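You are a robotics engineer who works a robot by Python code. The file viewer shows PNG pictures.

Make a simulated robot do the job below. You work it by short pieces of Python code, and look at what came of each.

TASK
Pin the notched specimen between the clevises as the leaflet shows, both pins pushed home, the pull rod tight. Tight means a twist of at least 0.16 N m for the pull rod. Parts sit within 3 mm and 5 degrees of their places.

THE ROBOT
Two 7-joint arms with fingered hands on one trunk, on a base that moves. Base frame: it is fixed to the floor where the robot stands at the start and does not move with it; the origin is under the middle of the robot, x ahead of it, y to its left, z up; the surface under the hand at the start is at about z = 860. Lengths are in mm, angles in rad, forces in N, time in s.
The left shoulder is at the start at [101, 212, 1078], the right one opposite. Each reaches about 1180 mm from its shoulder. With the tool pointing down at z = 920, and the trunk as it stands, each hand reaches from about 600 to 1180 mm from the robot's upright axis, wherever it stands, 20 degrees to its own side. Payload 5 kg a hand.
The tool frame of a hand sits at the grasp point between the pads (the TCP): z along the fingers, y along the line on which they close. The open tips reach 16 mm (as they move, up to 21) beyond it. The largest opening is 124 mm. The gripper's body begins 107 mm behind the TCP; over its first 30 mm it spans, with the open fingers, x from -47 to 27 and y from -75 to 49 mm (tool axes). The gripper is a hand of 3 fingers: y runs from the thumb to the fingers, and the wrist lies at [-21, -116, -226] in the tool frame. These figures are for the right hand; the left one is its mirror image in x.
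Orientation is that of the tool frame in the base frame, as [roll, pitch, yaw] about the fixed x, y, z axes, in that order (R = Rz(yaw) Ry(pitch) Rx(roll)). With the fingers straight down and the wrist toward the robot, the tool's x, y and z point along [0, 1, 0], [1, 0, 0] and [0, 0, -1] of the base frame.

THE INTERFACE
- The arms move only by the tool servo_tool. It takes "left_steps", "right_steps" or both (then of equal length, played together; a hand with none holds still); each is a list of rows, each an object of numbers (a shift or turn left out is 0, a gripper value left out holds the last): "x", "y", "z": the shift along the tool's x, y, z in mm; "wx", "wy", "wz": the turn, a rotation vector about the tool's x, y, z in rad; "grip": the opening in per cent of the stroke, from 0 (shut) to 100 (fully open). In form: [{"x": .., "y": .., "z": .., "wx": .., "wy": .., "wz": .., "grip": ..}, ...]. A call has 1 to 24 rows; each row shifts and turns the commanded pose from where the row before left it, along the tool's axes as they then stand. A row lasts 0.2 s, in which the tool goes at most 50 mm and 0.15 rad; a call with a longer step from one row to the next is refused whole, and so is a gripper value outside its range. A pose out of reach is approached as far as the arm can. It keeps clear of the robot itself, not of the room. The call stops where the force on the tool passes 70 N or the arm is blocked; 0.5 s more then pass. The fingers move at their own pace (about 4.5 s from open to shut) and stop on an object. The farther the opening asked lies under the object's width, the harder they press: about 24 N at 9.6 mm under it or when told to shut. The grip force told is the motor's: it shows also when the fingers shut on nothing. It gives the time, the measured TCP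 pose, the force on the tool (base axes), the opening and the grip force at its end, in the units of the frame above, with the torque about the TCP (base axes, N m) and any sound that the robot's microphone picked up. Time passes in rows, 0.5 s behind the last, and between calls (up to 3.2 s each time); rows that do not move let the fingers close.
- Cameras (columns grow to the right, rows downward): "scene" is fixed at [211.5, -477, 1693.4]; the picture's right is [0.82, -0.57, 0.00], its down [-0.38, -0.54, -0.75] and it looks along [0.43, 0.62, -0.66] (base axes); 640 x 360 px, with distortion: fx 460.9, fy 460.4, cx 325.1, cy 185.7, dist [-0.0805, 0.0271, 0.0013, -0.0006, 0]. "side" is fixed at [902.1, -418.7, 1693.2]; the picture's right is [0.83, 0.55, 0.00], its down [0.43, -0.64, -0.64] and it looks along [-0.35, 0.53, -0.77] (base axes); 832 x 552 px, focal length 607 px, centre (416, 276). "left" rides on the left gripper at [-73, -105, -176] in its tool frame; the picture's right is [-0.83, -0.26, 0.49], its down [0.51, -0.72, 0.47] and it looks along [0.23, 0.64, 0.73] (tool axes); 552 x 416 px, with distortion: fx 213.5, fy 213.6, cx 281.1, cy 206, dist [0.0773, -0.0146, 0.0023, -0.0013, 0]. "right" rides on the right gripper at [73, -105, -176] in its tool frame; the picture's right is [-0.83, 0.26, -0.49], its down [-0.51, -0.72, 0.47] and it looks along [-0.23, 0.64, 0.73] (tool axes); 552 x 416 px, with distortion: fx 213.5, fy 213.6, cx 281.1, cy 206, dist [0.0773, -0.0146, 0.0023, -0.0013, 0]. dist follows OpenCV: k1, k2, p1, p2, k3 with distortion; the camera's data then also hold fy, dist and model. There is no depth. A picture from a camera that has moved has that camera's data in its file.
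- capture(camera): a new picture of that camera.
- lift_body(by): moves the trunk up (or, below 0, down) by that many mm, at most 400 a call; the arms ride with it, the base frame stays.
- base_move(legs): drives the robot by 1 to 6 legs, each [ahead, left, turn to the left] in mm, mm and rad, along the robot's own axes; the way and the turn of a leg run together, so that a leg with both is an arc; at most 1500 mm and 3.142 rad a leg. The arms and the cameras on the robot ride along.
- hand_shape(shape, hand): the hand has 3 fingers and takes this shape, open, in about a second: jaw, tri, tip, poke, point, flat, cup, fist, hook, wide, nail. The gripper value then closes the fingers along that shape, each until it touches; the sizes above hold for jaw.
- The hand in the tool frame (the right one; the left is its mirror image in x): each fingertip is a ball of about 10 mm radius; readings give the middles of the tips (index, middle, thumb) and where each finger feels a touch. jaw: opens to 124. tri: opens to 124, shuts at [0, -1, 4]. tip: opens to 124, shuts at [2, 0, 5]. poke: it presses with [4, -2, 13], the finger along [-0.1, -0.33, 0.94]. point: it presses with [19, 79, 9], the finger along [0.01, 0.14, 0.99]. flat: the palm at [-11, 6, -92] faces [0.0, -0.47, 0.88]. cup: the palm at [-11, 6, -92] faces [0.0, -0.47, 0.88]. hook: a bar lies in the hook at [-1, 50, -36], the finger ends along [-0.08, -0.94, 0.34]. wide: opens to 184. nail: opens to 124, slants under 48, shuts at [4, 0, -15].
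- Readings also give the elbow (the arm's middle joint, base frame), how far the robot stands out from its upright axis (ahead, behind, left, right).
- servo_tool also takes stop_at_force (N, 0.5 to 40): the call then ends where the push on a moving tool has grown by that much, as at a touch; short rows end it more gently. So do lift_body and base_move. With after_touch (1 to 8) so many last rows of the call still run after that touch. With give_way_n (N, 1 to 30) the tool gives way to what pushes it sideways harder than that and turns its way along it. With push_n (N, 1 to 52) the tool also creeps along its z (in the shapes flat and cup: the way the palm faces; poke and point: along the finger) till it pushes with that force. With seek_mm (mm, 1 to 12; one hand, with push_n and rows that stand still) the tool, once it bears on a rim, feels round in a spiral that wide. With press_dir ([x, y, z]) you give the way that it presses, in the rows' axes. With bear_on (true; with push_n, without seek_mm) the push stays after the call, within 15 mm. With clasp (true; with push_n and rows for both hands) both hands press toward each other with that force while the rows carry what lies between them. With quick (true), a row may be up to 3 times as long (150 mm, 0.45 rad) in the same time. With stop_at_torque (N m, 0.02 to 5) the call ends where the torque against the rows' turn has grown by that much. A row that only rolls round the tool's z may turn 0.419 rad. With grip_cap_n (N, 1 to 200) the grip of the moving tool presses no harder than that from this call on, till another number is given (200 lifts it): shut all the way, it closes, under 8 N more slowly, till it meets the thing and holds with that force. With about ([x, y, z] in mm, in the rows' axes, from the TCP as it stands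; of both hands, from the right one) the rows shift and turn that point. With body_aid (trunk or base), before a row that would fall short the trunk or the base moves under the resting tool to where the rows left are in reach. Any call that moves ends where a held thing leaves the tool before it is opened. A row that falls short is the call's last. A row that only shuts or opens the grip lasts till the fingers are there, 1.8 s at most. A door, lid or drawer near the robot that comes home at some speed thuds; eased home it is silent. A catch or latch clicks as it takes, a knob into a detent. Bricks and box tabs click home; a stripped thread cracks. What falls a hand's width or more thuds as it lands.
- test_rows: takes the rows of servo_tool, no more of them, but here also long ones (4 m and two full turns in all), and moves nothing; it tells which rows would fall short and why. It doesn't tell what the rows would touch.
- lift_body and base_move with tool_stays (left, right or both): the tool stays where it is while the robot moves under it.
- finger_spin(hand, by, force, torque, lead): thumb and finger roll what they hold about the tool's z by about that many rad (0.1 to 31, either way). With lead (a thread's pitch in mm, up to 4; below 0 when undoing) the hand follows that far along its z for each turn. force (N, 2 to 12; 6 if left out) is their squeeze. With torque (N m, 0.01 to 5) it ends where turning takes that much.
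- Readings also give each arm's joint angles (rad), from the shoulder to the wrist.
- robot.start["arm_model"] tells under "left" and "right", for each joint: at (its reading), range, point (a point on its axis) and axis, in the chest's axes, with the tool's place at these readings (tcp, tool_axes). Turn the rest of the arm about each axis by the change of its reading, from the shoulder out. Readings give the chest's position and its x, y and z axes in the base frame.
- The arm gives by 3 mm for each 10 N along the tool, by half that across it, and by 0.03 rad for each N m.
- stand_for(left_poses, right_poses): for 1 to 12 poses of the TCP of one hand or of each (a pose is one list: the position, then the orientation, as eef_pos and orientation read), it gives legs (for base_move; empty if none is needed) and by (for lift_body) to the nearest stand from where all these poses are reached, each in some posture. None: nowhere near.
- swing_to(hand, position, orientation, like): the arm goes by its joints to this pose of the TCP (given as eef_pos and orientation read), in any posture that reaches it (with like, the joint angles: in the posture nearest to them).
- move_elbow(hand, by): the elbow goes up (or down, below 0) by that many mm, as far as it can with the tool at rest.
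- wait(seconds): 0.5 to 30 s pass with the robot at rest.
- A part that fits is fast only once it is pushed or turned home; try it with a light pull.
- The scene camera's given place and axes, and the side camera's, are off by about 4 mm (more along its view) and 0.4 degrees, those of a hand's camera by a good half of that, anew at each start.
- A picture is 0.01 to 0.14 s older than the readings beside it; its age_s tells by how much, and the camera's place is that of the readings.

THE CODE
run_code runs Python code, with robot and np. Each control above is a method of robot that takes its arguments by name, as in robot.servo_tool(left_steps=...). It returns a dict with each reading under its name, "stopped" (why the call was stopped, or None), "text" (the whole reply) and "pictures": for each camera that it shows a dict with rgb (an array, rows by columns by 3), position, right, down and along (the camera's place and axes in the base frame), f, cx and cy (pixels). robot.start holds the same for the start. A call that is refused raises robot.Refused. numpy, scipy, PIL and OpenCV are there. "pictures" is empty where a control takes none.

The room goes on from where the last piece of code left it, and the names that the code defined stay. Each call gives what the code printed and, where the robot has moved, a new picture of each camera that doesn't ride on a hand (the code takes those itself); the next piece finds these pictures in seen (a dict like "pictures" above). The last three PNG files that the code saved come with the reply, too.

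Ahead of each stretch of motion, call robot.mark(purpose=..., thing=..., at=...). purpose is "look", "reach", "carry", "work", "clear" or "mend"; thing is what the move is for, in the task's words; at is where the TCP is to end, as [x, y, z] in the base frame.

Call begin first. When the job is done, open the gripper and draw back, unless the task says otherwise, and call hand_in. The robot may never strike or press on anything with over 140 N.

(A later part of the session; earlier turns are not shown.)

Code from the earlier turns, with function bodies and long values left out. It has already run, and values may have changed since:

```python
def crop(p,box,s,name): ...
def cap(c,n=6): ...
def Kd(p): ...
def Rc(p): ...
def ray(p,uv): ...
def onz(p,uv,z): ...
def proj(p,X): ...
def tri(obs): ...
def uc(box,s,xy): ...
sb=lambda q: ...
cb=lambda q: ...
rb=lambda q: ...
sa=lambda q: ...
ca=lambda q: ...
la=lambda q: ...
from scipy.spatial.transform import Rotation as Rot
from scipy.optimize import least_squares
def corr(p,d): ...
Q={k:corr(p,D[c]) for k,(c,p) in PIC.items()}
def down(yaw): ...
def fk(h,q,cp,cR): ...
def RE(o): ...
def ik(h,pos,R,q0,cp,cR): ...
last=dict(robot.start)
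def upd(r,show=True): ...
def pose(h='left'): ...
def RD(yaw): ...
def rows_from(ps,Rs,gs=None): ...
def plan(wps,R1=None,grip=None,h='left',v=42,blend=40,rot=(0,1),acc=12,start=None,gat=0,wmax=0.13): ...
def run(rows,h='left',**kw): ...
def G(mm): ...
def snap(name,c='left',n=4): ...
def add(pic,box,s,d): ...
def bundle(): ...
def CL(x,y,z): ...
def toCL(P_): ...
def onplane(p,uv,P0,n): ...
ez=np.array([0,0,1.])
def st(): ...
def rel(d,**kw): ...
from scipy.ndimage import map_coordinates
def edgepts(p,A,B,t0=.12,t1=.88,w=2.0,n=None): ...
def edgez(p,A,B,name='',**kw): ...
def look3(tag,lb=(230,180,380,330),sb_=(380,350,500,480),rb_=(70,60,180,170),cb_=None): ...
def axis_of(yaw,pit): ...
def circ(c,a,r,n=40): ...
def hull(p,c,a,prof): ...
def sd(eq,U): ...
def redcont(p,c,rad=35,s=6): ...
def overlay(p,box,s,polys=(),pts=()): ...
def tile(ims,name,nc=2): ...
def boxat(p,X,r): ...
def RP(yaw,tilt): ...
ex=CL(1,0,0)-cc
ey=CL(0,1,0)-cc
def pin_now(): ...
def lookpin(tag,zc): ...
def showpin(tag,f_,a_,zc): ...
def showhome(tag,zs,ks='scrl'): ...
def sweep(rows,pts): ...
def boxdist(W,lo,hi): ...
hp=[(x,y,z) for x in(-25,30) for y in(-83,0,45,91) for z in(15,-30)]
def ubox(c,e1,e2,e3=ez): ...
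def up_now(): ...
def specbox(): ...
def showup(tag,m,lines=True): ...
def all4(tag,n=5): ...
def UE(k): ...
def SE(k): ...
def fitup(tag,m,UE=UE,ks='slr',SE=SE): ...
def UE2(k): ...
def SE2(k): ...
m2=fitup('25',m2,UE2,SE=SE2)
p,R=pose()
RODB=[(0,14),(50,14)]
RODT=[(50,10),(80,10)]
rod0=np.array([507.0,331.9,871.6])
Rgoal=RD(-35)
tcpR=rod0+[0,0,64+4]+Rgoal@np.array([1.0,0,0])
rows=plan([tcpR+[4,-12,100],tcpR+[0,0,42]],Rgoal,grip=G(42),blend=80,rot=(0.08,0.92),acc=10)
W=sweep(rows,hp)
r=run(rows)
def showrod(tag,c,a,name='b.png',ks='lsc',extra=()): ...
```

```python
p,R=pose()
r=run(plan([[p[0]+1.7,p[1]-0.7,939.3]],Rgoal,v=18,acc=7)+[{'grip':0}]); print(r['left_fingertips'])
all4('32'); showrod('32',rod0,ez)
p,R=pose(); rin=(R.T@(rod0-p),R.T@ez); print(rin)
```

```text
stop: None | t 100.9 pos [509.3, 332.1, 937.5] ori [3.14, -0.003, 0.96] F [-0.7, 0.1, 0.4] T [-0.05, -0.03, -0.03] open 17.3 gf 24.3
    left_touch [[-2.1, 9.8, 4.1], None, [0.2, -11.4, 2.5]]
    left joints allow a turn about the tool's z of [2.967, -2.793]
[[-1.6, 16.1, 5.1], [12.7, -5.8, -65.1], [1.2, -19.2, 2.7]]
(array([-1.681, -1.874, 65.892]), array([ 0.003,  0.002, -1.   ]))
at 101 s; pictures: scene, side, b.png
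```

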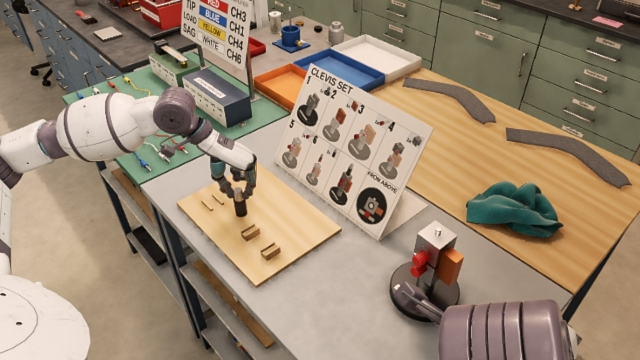

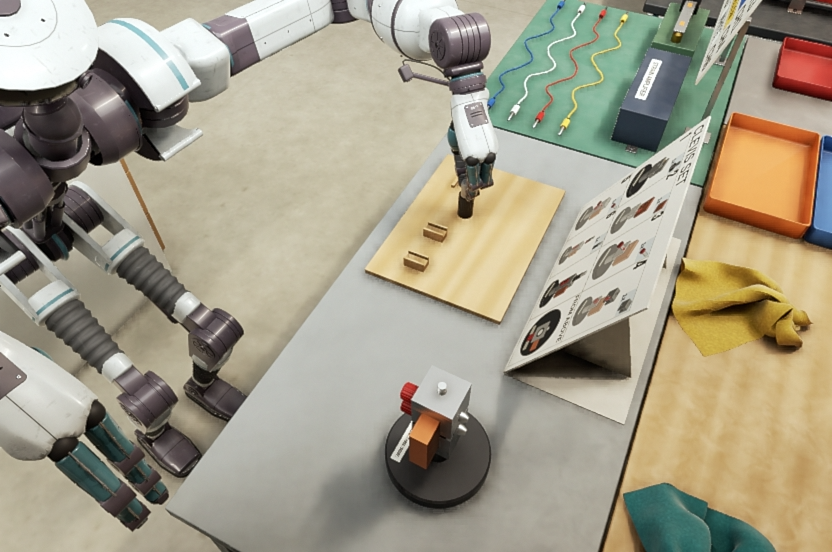

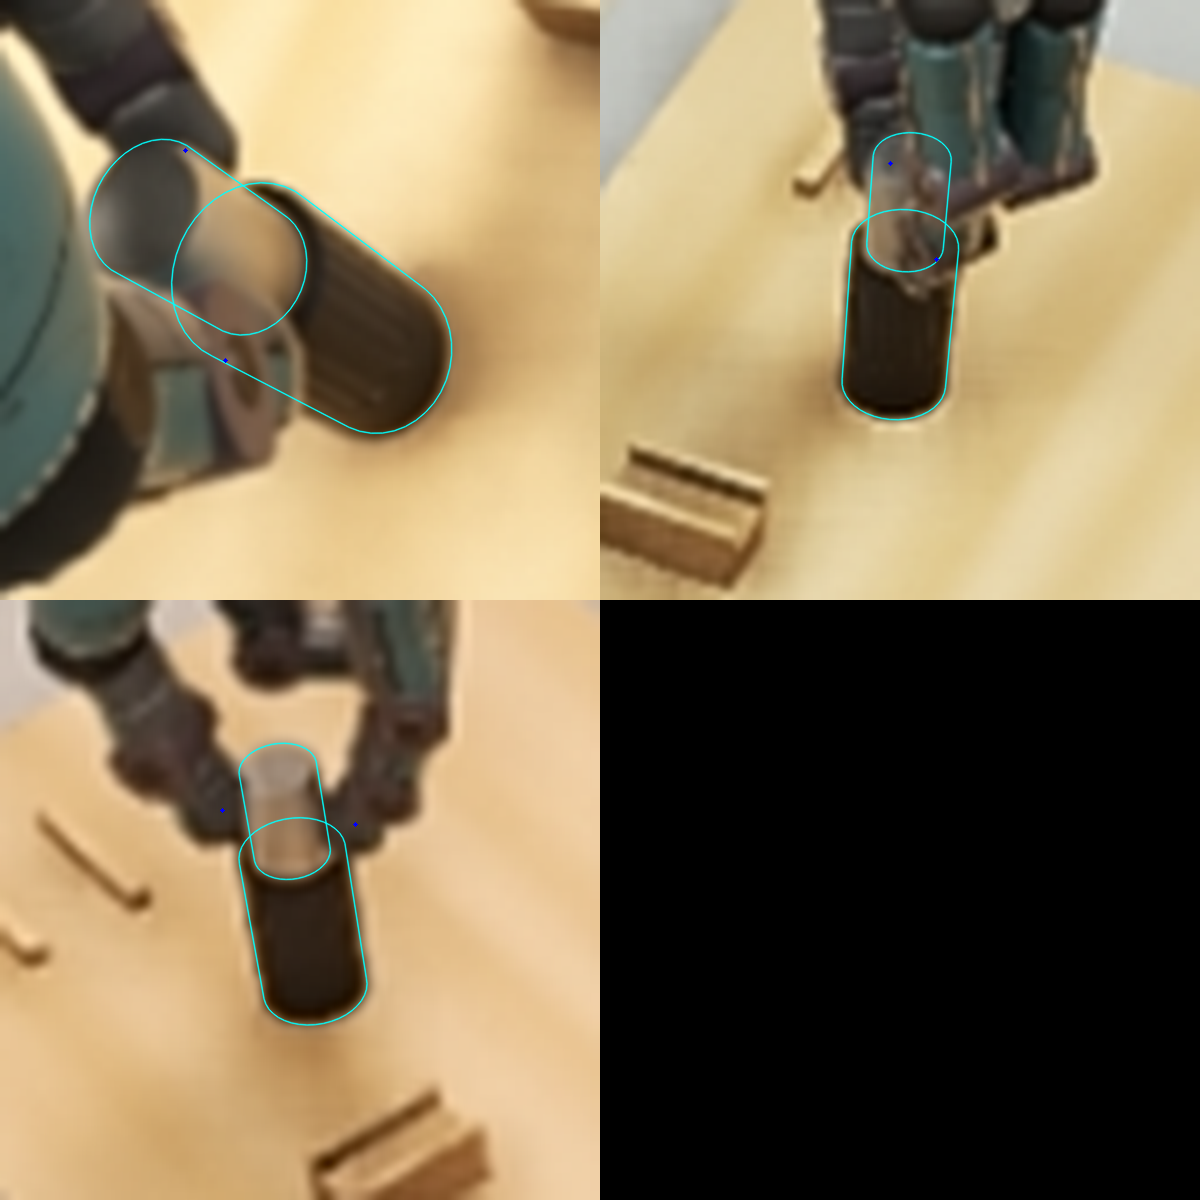

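```python
mU=fitup('31',m2,UE2,ks='sr',SE=SE2)
tgt=CL(0,0,1072)-Rgoal@rin[0]
robot.mark(purpose='carry',thing='pull rod',at=(tgt-[0,0,16]).tolist())
p,R=pose()
rows=plan([p+[0,0,90],tgt+[-55,120,32],tgt+[0,0,30],tgt],Rgoal,blend=60,acc=8)
W=sweep(rows,[(x,y,66) for x in(-14,14) for y in(-14,14)]); print(len(rows),boxdist(W[:-3],(-27,-27,950),(27,27,1062)),robot.test_rows(left_steps=rows)['text'])
r=run(rows); st(); print(r['left_joint angles'])
all4('33')
def rod_now():
    p,R=pose(); return p+R@rin[0],R@rin[1]
c_,a_=rod_now(); print(toCL(c_),a_)
studc=[circ(CL(0,0,1062),ez,5),circ(CL(0,0,1048),ez,5),ubox(CL(0,0,1048),ex,ey)[0]]
showrod('33',c_,a_,ks='lscr',extra=studc)
```

```text
top [   0.52    -0.315 1048.092] bottom [  0.586   0.328 994.496] rot(local,deg) [ 0.687 -0.07  -0.192] px [-0.396 -0.18  -0.654  0.231] sd 0.22139563902034332
19 38.6736874145347 every row is in reach
left fingertips at the last pose, as now bent (base frame): [[739.0, -116.0, 1135.0], [730.0, -91.0, 1205.0], [712.0, -93.0, 1137.0]]
stop: None | t 105.3 pos [726.2, -106.0, 1141.4] ori [3.139, -0.003, 0.96] F [0.4, 0.2, -3.7] T [0.01, 0.0, -0.01] open 16.8 gf 24.5
    left_touch [[-2.2, 10.0, 5.5], None, [-1.8, -10.9, 2.3]]
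    left joints allow a turn about the tool's z of [1.571, -2.443]
  local [   1.38   -0.63 1141.4 ] rot err [ 0.06 -0.22  0.  ]
[2.367, 0.457, -1.187, 1.435, 1.414, -1.436, 0.368]
[  -0.882   -0.633 1075.498] [-0.001  0.001  1.   ]
at 105 s; pictures: scene, side, b.png
```

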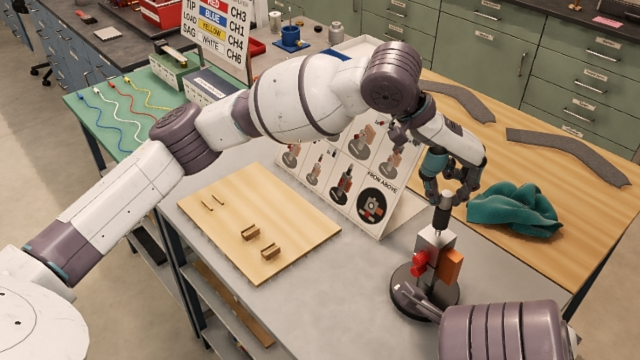

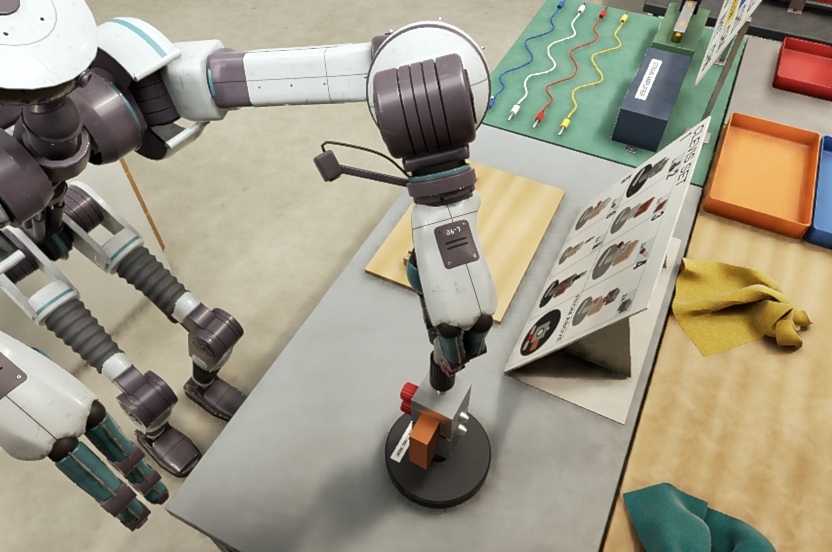

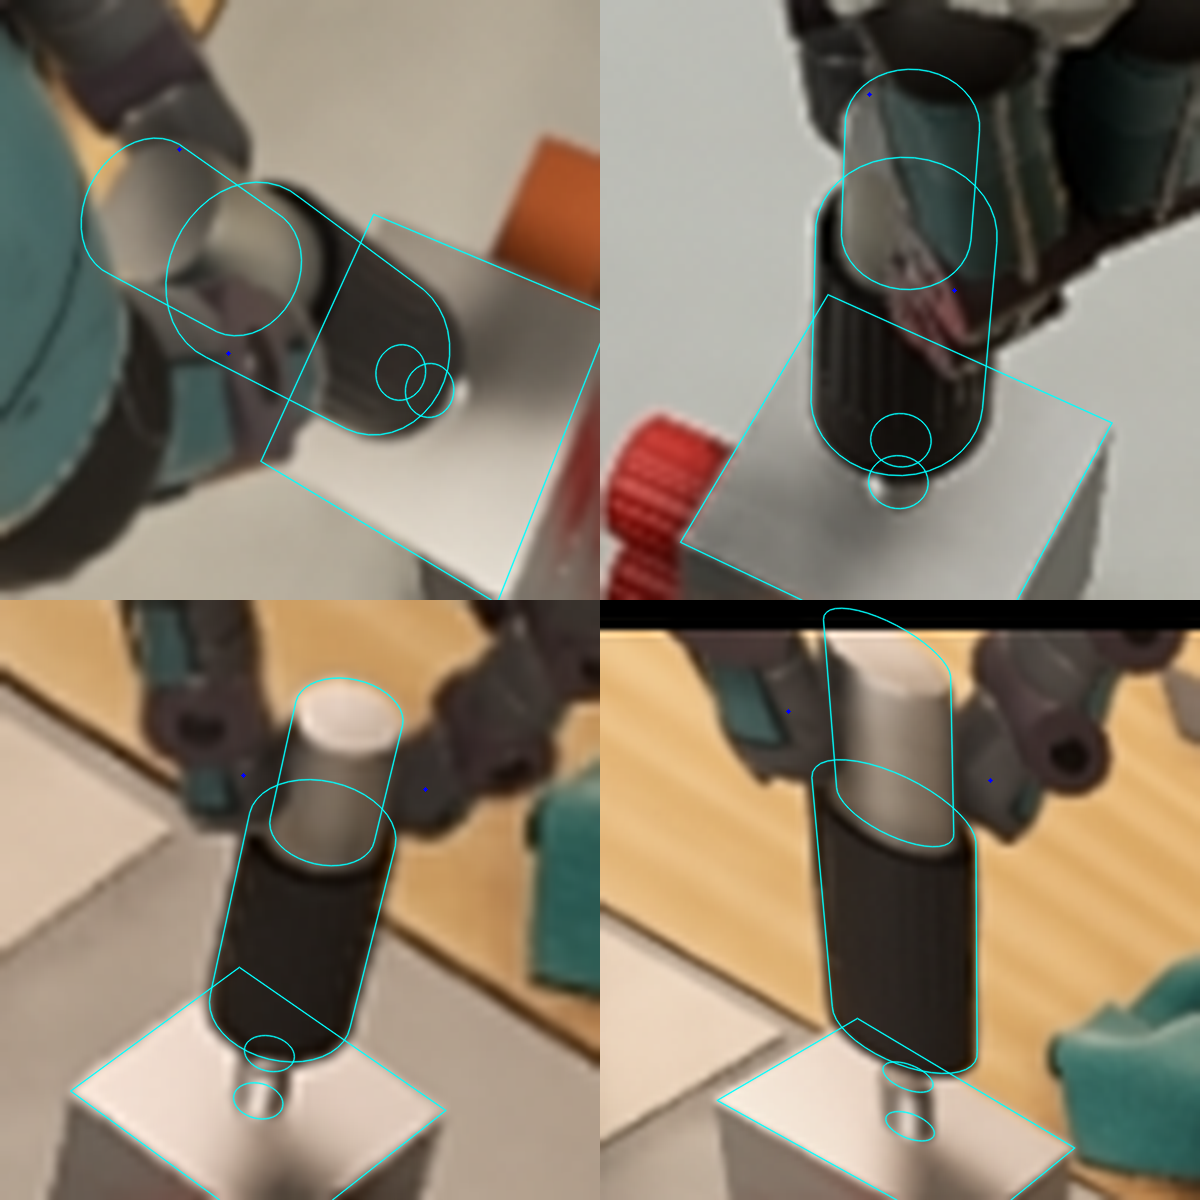

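```python
def subedge(im,u,nn,w=2.5):
    d=np.array([nn[1],-nn[0]]); s=np.arange(-w-.5,w+.51,.1); prof=0; x0,y0=max(0,int(u[0])-12),max(0,int(u[1])-12)
    for k in(-.6,0,.6):
        xy=u+np.outer(s,nn)+k*d
        prof=prof+np.stack([map_coordinates(im[y0:y0+25,x0:x0+25,c],[xy[:,1]-y0,xy[:,0]-x0],order=3,mode='nearest') for c in range(3)],1)/3
    g=np.linalg.norm(prof[10:]-prof[:-10],axis=1); i=np.argmax(g)
    return u+nn*s[i+5] if 0<i<len(g)-1 and g[i]>15 else None
def fitrod(tag,c,a,ks='lscr'):
    x=np.zeros(5+2*len(ks)); top=ubox(CL(0,0,1048),ex,ey)[0]
    def mod(x): v=a+x[3]*ex+x[4]*ey; return c+x[:3],v/np.linalg.norm(v)
    for it in range(2):
        c1,a1=mod(x); data=[]
        for i,k in enumerate(ks):
            q=dict(Q[k+tag]); q['cx']+=x[5+2*i]; q['cy']+=x[6+2*i]; im=q['rgb'].astype(float)
            V,eq=hull(q,c1,a1,RODB); u0,u1=proj(q,[c1,c1+50*a1]); ax=(u1-u0)/np.dot(u1-u0,u1-u0); U=[]
            Vc=np.vstack([V,V[:1]]); sl=np.r_[0,np.cumsum(np.linalg.norm(np.diff(Vc,axis=0),axis=1))]
            for t in np.arange(0,sl[-1],1.5):
                u=np.array([np.interp(t,sl,Vc[:,j]) for j in(0,1)]); h=np.dot(u-u0,ax); nn=eq[np.argmax(eq[:,:2]@u+eq[:,2]),:2]
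                lim=0.8
                if k=='l' and nn[0]<0: lim=.35
                if k=='s' and nn[0]>0: lim=.2
                if h<lim:
                    e=subedge(im,u,nn,2.8 if it==0 else 1.5)
                    if e is not None: U.append(e)
            data.append((i,k,None,np.array(U)))
            for j in range(4):
                U=edgepts(q,top[j],top[(j+1)%4],w=2.4 if it==0 else 1.3)
                if len(U): U=U[sd(eq,U)>3]
                if len(U): data.append((i,k,np.array([top[j],top[(j+1)%4]]),U))
        def f(x):
            c1,a1=mod(x); r=[x[3:5]*10]
            for i,k,AB,U in data:
                U=U-x[5+2*i:7+2*i]
                if AB is None: r.append(sd(hull(Q[k+tag],c1,a1,RODB)[1],U))
                else:
                    A,B=proj(Q[k+tag],AB); d=(B-A)/np.linalg.norm(B-A); r.append((U-A)@np.array([-d[1],d[0]]))
            return np.concatenate(r)
        s=least_squares(f,x,loss='soft_l1',f_scale=.3,diff_step=None); x=s.x
    c1,a1=mod(x); print('bottom',toCL(c1),'lean deg',np.degrees([a1@ex,a1@ey]),'px',x[5:],'sd',np.std(s.fun)); return c1,a1
c2,a2=fitrod('33',c_,a_); _=fitrod('33',c_,a_,'scr'); _=fitrod('33',c_,a_,'lsc')
```

```text
bottom [  -0.439   -0.287 1073.763] lean deg [-0.24 -1.18] px [ 1.643  0.127  0.089  0.273 -0.146  0.023 -0.54  -0.039] sd 0.24389158266071648
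bottom [  -0.186   -0.386 1073.892] lean deg [-0.6   -1.109] px [ 0.061  0.247 -0.213  0.052 -0.601 -0.014] sd 0.24151784805017887
bottom [  -0.35    -0.265 1073.405] lean deg [-0.484 -1.16 ] px [ 1.621  0.099  0.088  0.232 -0.145  0.003] sd 0.2186609897222579
at 105 s; pictures: none, as the robot has not moved
```

```python
p,R=pose(); rin=(R.T@(c2-p),R.T@a2)
R1=Rot.from_rotvec(np.radians(-0.8*ex+0.3*ey)).as_matrix()@R
p1=CL(0,0,1065)-R1@rin[0]
rows=plan([p1],R1,v=4,acc=3)+plan([p1-14*ez],R1,start=(p1,R1),v=1.6,acc=1.6)
r=run(rows,stop_at_force=4); st()
all4('34'); c_,a_=rod_now(); c2,a2=fitrod('34',c_,a_); showrod('34',c2,a2,ks='lscr',extra=studc)
```

```text
stop: stopped in row 12 (left hand): the force on the tool changed by as much as was asked; the commanded pose now lies on the row's line, as far along as the tool got | t 108.3 pos [727.1, -105.1, 1119.7] ori [3.14, 0.014, 0.96] F [-1.1, -1.2, -2.3] T [0.02, -0.01, -0.01] open 17.1 gf 23.7
    left_touch [[-1.6, 9.8, 5.2], None, [-0.5, -10.4, 2.9]]
    left joints allow a turn about the tool's z of [1.745, -2.443]
    stopped in row 12 (left hand) the force on the tool changed by as much as was asked; the commanded pose now lies on the row's line, as far along as the tool got
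  local [   2.37    0.17 1119.7 ] rot err [-0.71  0.39  0.  ]
bottom [  -0.28     0.054 1052.646] lean deg [-0.057 -1.026] px [-0.36  -0.553  0.223  0.217 -0.038 -0.133 -0.523 -0.314] sd 0.2663434786428178
at 108 s; pictures: scene, side, b.png
```

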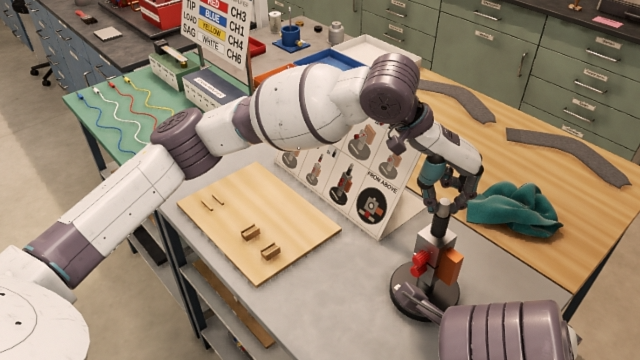

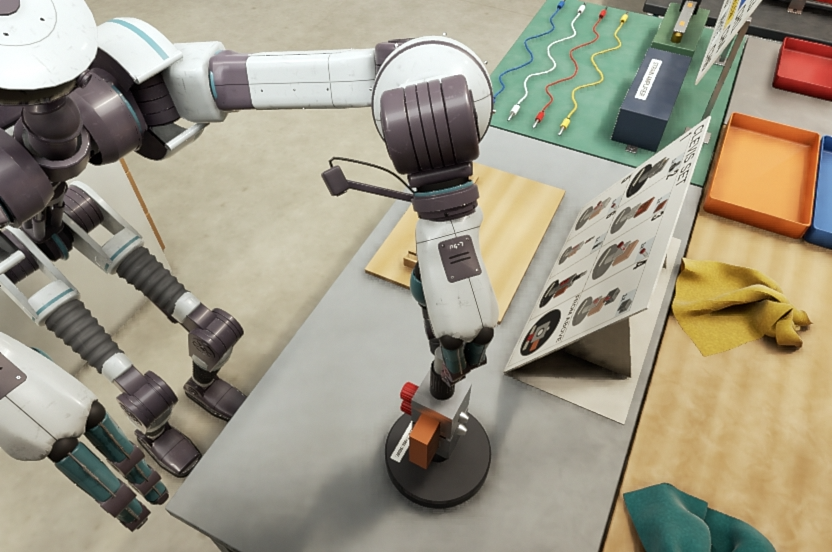

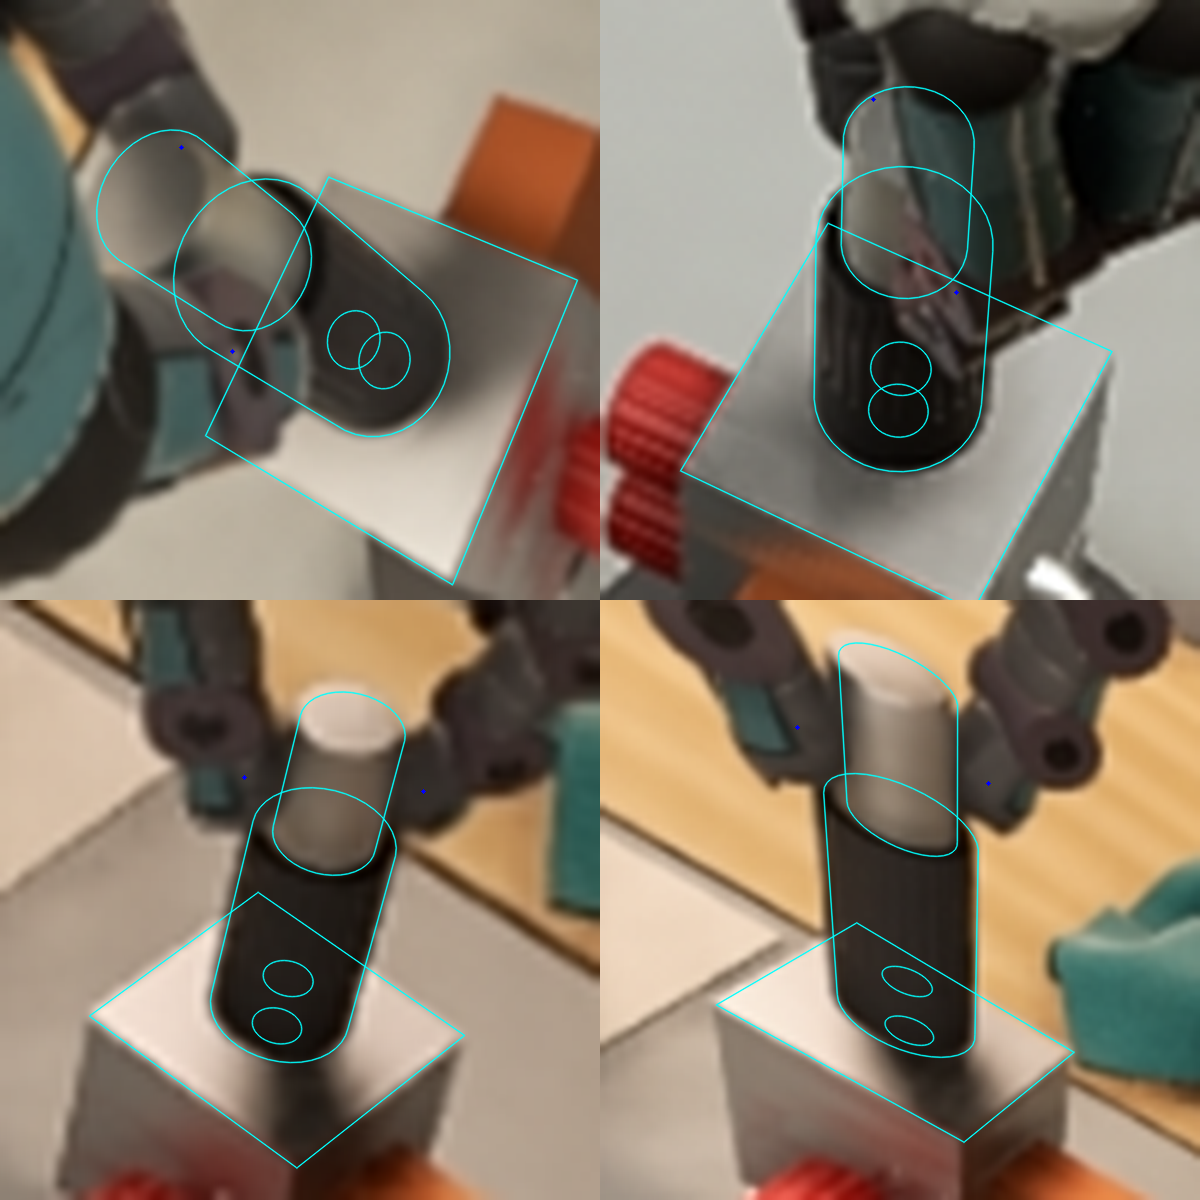

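```python
p,R=pose()
robot.mark(purpose='work',thing='pull rod',at=(p-[0,0,5]).tolist())
r=upd(robot.finger_spin(hand='left',by=9.5,force=8,torque=0.22,lead=1.5)); print(r['text'][:400]); print('...',r['text'][-500:]); st()
all4('35'); c2,a2=fitrod('35',c2-[0,0,1.5],ez); showrod('35',c2,a2,ks='lscr',extra=studc[2:])
```

```text
stop: None | t 140.5 pos [728.0, -103.6, 1118.1] ori [3.14, 0.014, 0.96] F [0.7, 0.5, -0.4] T [0.01, -0.04, 0.02] open 28.4 gf 0.1
    fingers rolled 9.477
    strokes 16
clock: 140.5
left_eef_pos: [728.0, -103.6, 1118.1]
left_orientation: [3.14, 0.014, 0.96]
left_wrist_force: [0.7, 0.5, -0.4]
left_torque: [0.01, -0.04, 0.02]
left_opening: 28.4
left_finger_force: 0.1
left_shape: tip
left_fingertips: [[-4.2, 20.4, 4.9], [12.5, -3.8, -61.7], [1.3, -24.0, 3.1]]
left_joint angles: [2.328, 0.471, -1.182, 1.454, 1.403, -1.415, 0.375]
left_elbow: [407.5, 299.6, 1144.9]
ri
... ce: 0.2
right_shape: jaw
right_fingertips: [[9.2, 71.0, 3.9], [-15.9, 71.5, 3.9], [0.0, -72.2, 2.2]]
right_joint angles: [2.059, 0.96, -0.613, 2.046, -1.852, 1.981, -2.327]
right_elbow: [264.9, -687.7, 1065.7]
trunk travel left (down, up): [-269.0, 294.0]
robot x, y, heading: [-125.4, -99.5, 0.001]
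stands out: [915.0, 298.0, 493.0, 689.0]
chest position: [-42.8, -98.1, 1092.7]
chest axes: [[0.8045, 0.0018, -0.5939], [-0.0022, 1.0, 0.0], [0.5939, 0.0013, 0.8045]]
fingers rolled: 9.477
strokes: 16
  local [   3.42    1.57 1118.1 ] rot err [-0.71  0.39  0.  ]
bottom [  -0.295   -0.073 1048.662] lean deg [-0.215 -1.015] px [ 0.74   0.222  0.124  0.209 -0.1    0.042 -0.555 -0.208] sd 0.2629734280437392
at 140 s; pictures: scene, side, b.png
```

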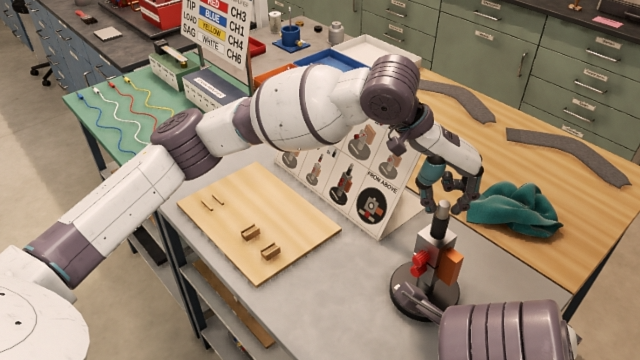

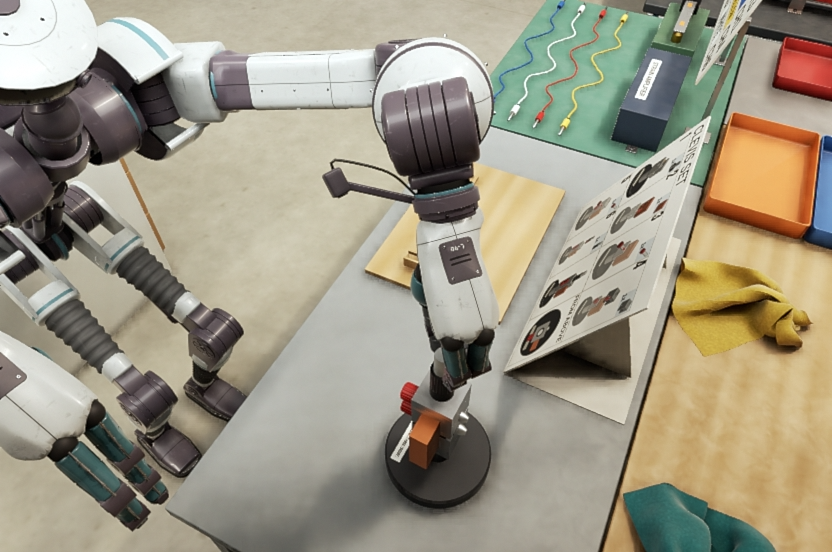

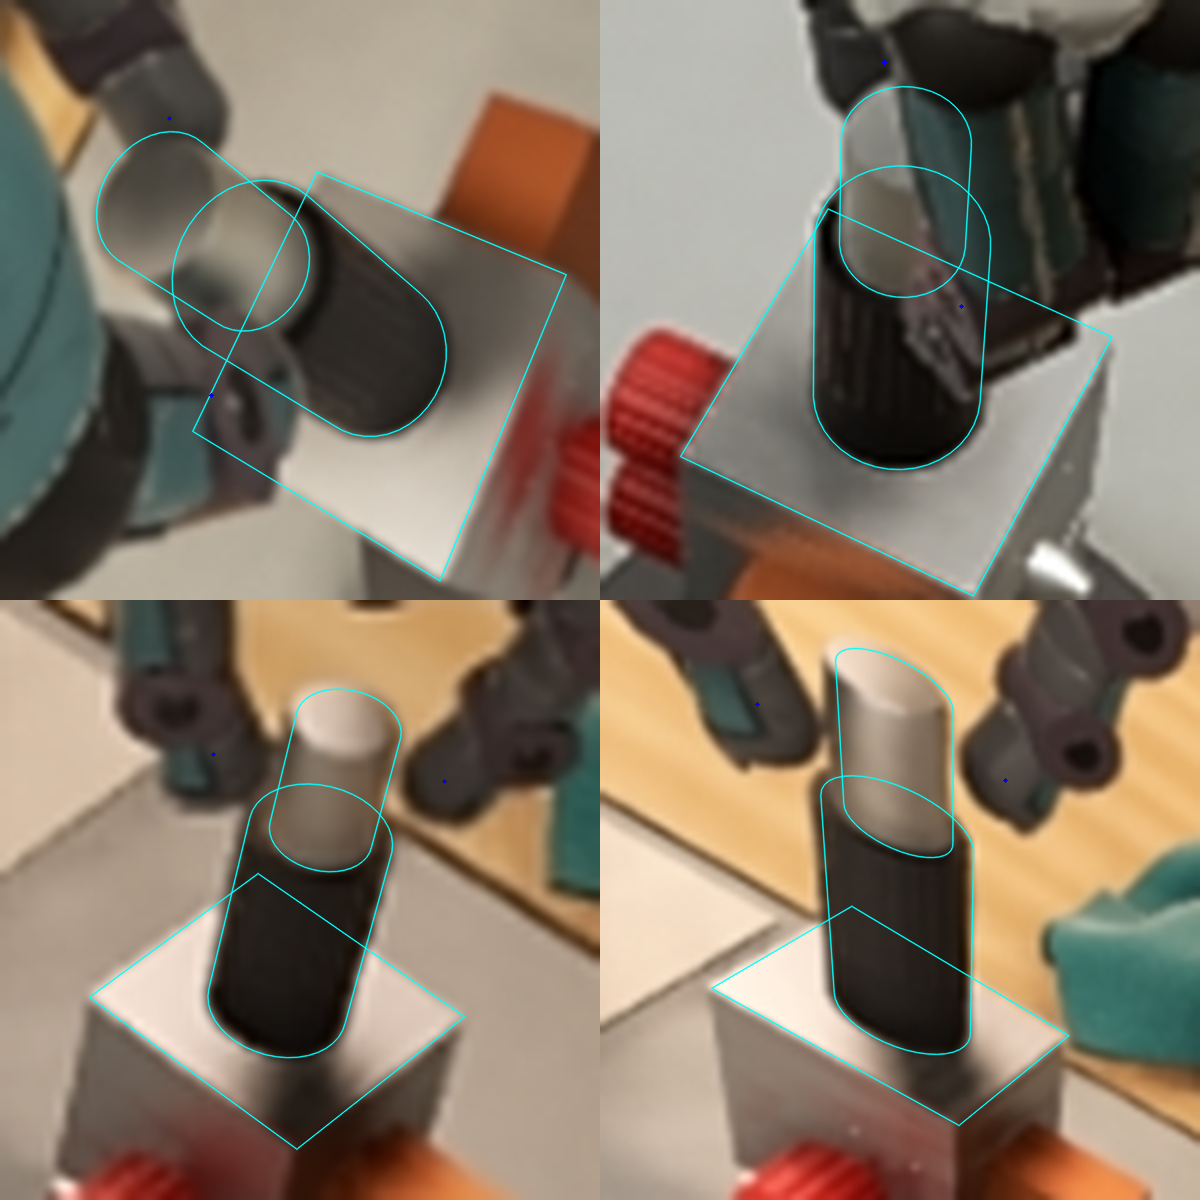

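```python
r=upd(robot.finger_spin(hand='left',by=7,force=10,torque=0.23,lead=2.5)); print(r['text'][:300]); print('...',r['text'][-300:]); st()
all4('36'); c2,a2=fitrod('36',c2,ez); showrod('36',c2,a2,ks='lscr',extra=studc[2:]); showhome('36',[974.6,1007.7],'scr')
```

```text
stop: it turns too hard, or the strokes slip, at about 0.22 N m | t 210.5 pos [731.0, -100.1, 1121.1] ori [3.135, 0.013, 1.276] F [0.5, -0.3, 0.6] T [0.02, 0.02, 0.0] open 37.4 gf 0.0
    fingers rolled 6.667
    strokes 11
clock: 210.5
left_eef_pos: [731.0, -100.1, 1121.1]
left_orientation: [3.135, 0.013, 1.276]
left_wrist_force: [0.5, -0.3, 0.6]
left_torque: [0.02, 0.02, 0.0]
left_opening: 37.4
left_finger_force: 0.0
left_shape: tip
left_fingertips: [[-1.2, 29.5, 4.6], [13.4, -3.9, -56.8], [-0.4, -29.3, 3.8]]
left_jo
...  heading: [-125.4, -99.5, 0.001]
stands out: [918.0, 298.0, 482.0, 689.0]
chest position: [-42.7, -99.0, 1095.1]
chest axes: [[0.8058, 0.0018, -0.5922], [-0.0022, 1.0, 0.0], [0.5922, 0.0013, 0.8058]]
fingers rolled: 6.667
strokes: 11
stopped: it turns too hard, or the strokes slip, at about 0.22 N m
  local [   6.77    4.73 1121.1 ] rot err [-0.84 -0.01 18.11]
bottom [  -0.34    -0.171 1047.874] lean deg [-0.355 -0.868] px [ 1.026 -0.873  0.55   0.921  0.339 -0.025  0.016 -0.301] sd 0.2630531115554625
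at 211 s; pictures: scene, side, b.png, a.png
```

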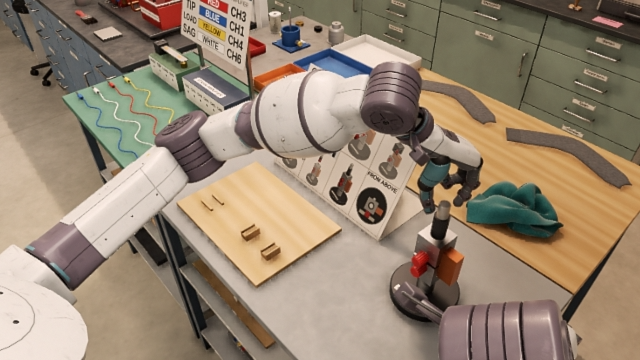

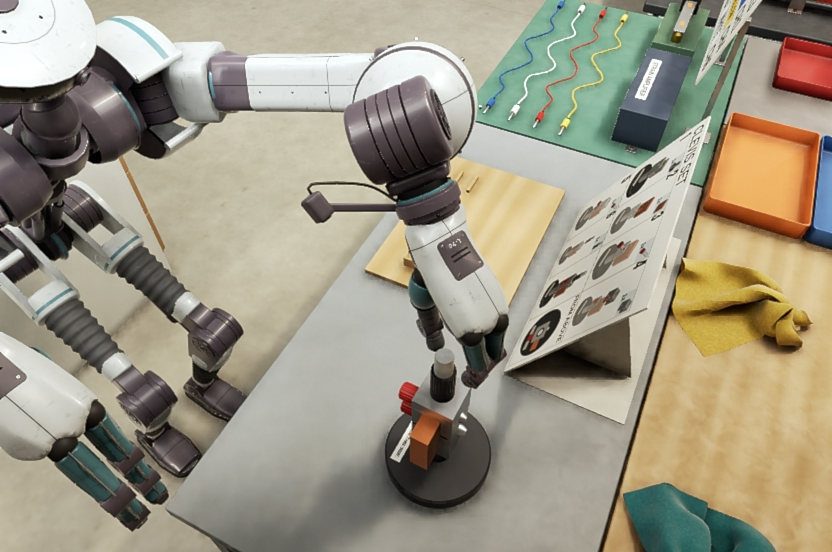

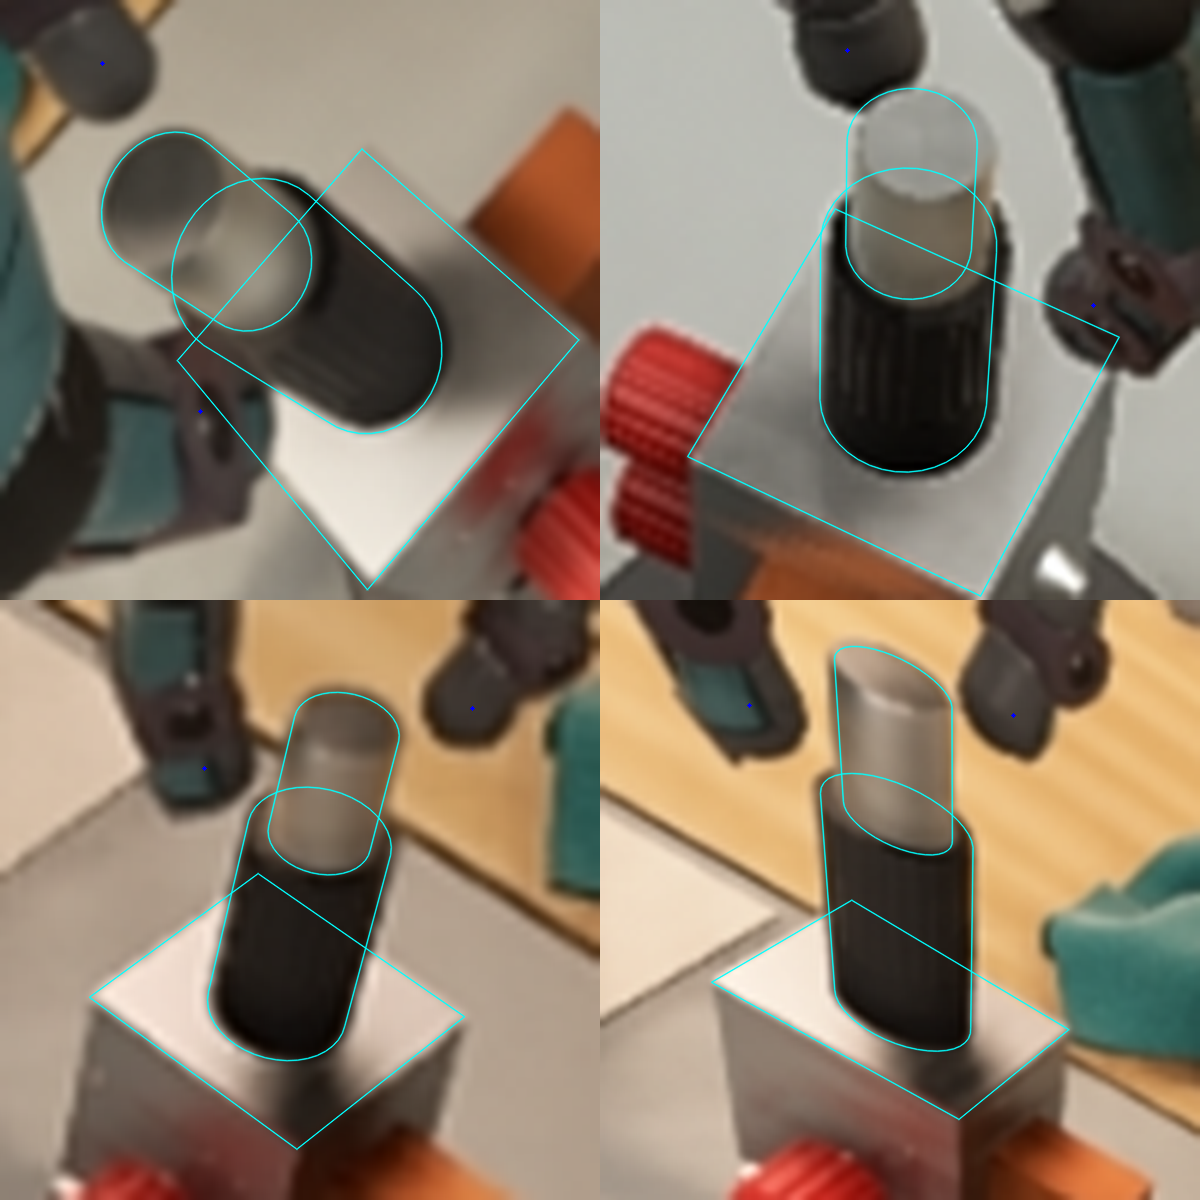

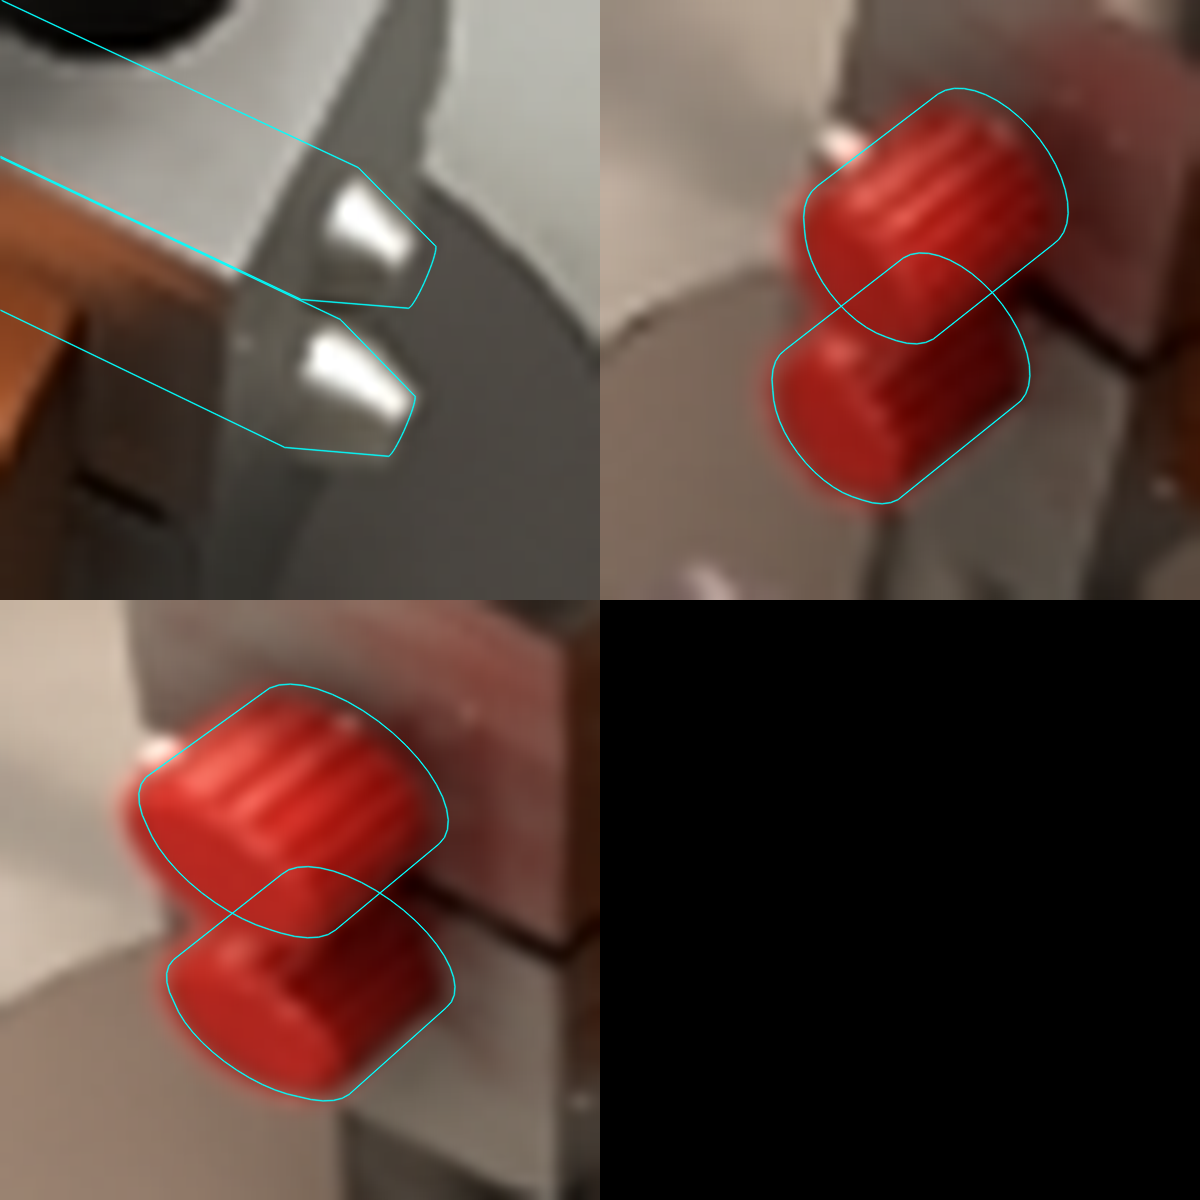

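```python
p,R=pose()
tgt=p+R@np.array([-7.3,-3.5,5.5]); Rz_=RD(np.degrees(1.276)-90); Rgoal=Rz_
robot.mark(purpose='work',thing='pull rod',at=tgt.tolist())
r=run(plan([tgt],Rz_,v=5,acc=3)+[{'grip':0},{},{}],grip_cap_n=200); st(); print(r['left_fingertips'])
all4('37'); c2,a2=fitrod('37',c2,ez); showrod('37',c2,a2,ks='lscr',extra=studc[2:])
```

```text
stop: None | t 213.6 pos [726.4, -103.6, 1114.6] ori [3.141, 0.0, 1.279] F [0.0, 1.1, 0.5] T [0.01, -0.04, 0.06] open 16.3 gf 24.1
    left_mean force [0.11, 1.76, 0.32]
    left_touch [[-4.8, 10.7, 5.8], None, [-3.3, -11.0, 2.7]]
    right_mean force [-0.14, -0.14, 0.06]
    left joints allow a turn about the tool's z of [1.92, -2.094]
  local [   1.83    1.73 1114.6 ] rot err [-0.01 -0.03  0.17]
[[-4.6, 17.0, 4.4], [11.5, -4.7, -67.7], [-0.7, -18.1, 2.8]]
bottom [  -0.336   -0.153 1047.895] lean deg [-0.562 -1.253] px [ 1.177 -0.803  0.426  1.18   0.529  0.061  0.322 -0.188] sd 0.24224775171551902
at 214 s; pictures: scene, side, b.png
```

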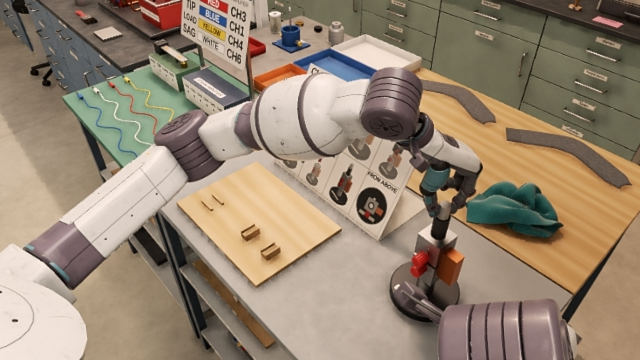

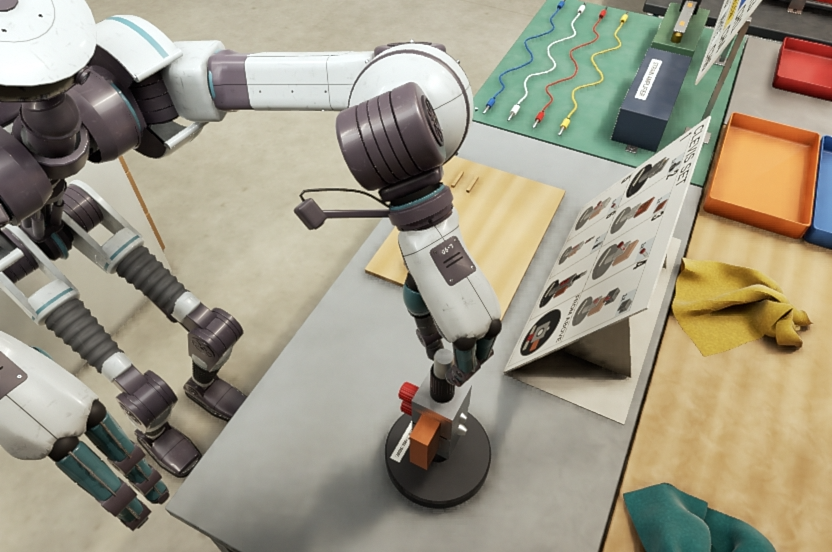

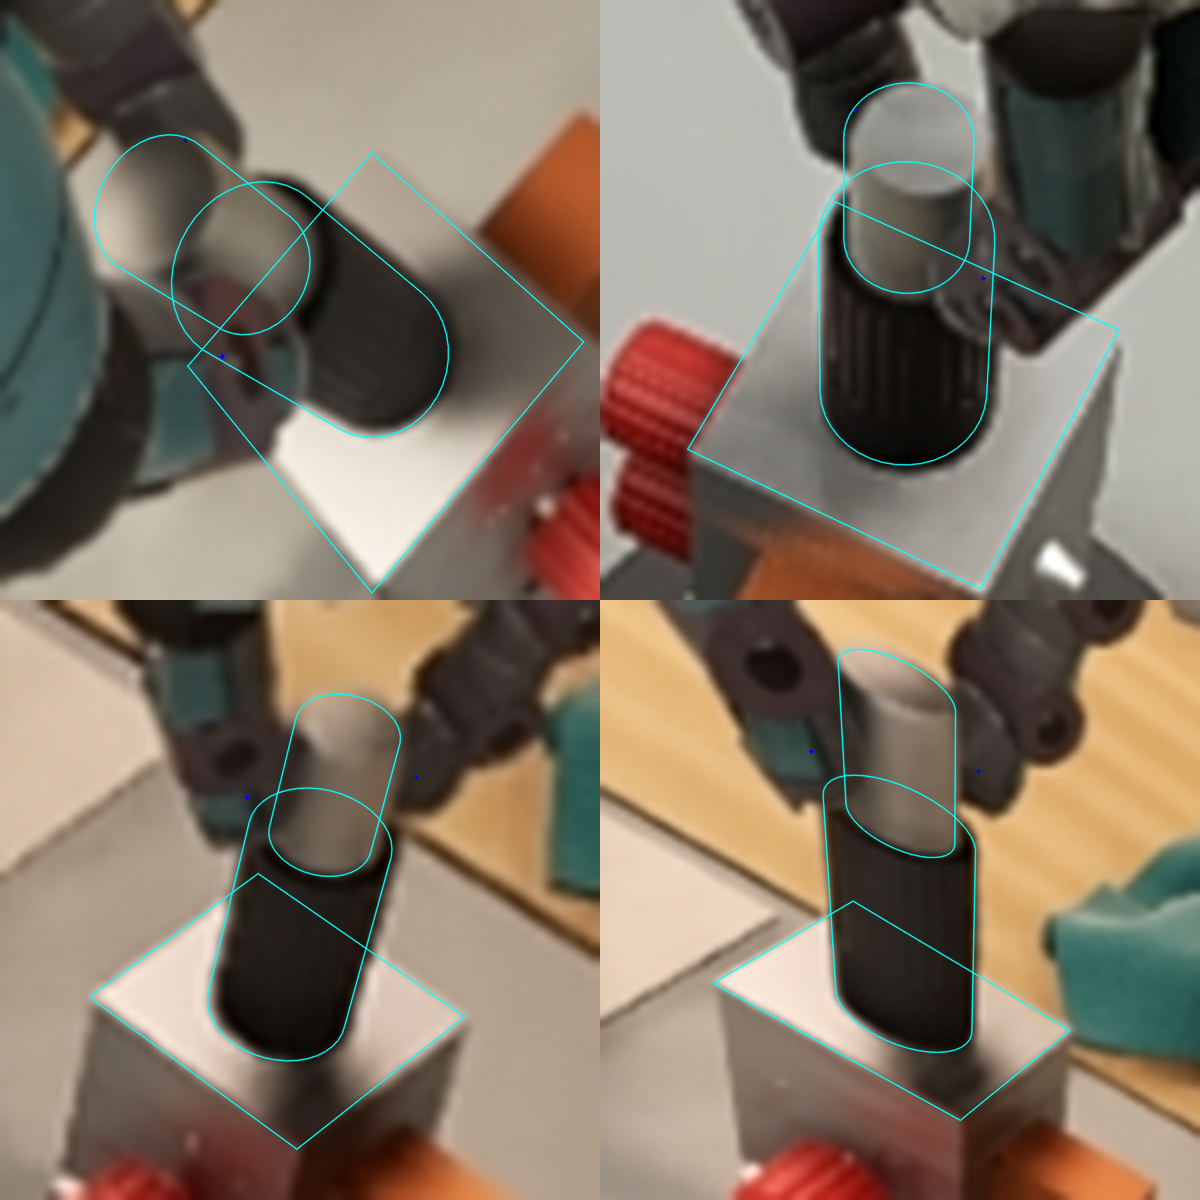

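```python
rows=[{'x':-0.9,'wz':0.03},{'x':-0.8,'wz':0.04}]+[{'wz':0.04}]*12
r=run(rows,about=[-1.8,0,0],stop_at_torque=0.22); st(); print(r['left_fingertips'])
print(robot.capture(camera='left').keys())
for i in range(2): w=robot.wait(seconds=0.5); print(w['left_torque'],w['left_wrist_force'],w.get('left_mean force'),[k for k in w if k not in robot.start])
all4('38'); c2,a2=fitrod('38',c2,ez)
tile([overlay(Q[k],boxat(Q[k],CL(0,0,1080),36),8) for k in ['s37','s38','l37','l38']],'a.png')
```

```text
stop: stopped in row 14 (left hand): the torque grew by the amount asked; the commanded pose is now the measured one | t 217.7 pos [727.9, -106.3, 1115.2] ori [3.141, -0.003, 0.793] F [1.4, 2.3, -0.3] T [0.04, -0.03, 0.29] open 16.6 gf 24.6
    left_touch [[-2.2, 11.2, 4.6], None, [-4.1, -11.0, 3.3]]
    left joints allow a turn about the tool's z of [1.571, -2.618]
    stopped in row 14 (left hand) the torque grew by the amount asked; the commanded pose is now the measured one
  local [   3.04   -1.11 1115.2 ] rot err [  0.13  -0.12 -27.67]
[[-1.5, 17.0, 4.4], [11.9, -2.9, -70.5], [-4.9, -18.5, 2.5]]
dict_keys(['stopped', 'text', 'taken', 'pictures'])
[0.05, -0.06, 0.31] [0.5, 0.9, -0.1] [0.9, 1.84, 0.18] ['left_mean force', 'left_touch', 'right_mean force']
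[0.04, -0.03, 0.32] [-0.2, 1.1, -0.5] [-0.25, 1.67, 0.29] ['left_mean force', 'left_touch', 'right_mean force']
bottom [  -0.208   -0.182 1047.962] lean deg [-0.098 -2.02 ] px [ 0.067 -1.138 -0.541  1.538  0.603  0.508  0.563  0.311] sd 0.425979882435047
at 219 s; pictures: scene, side, a.png
```

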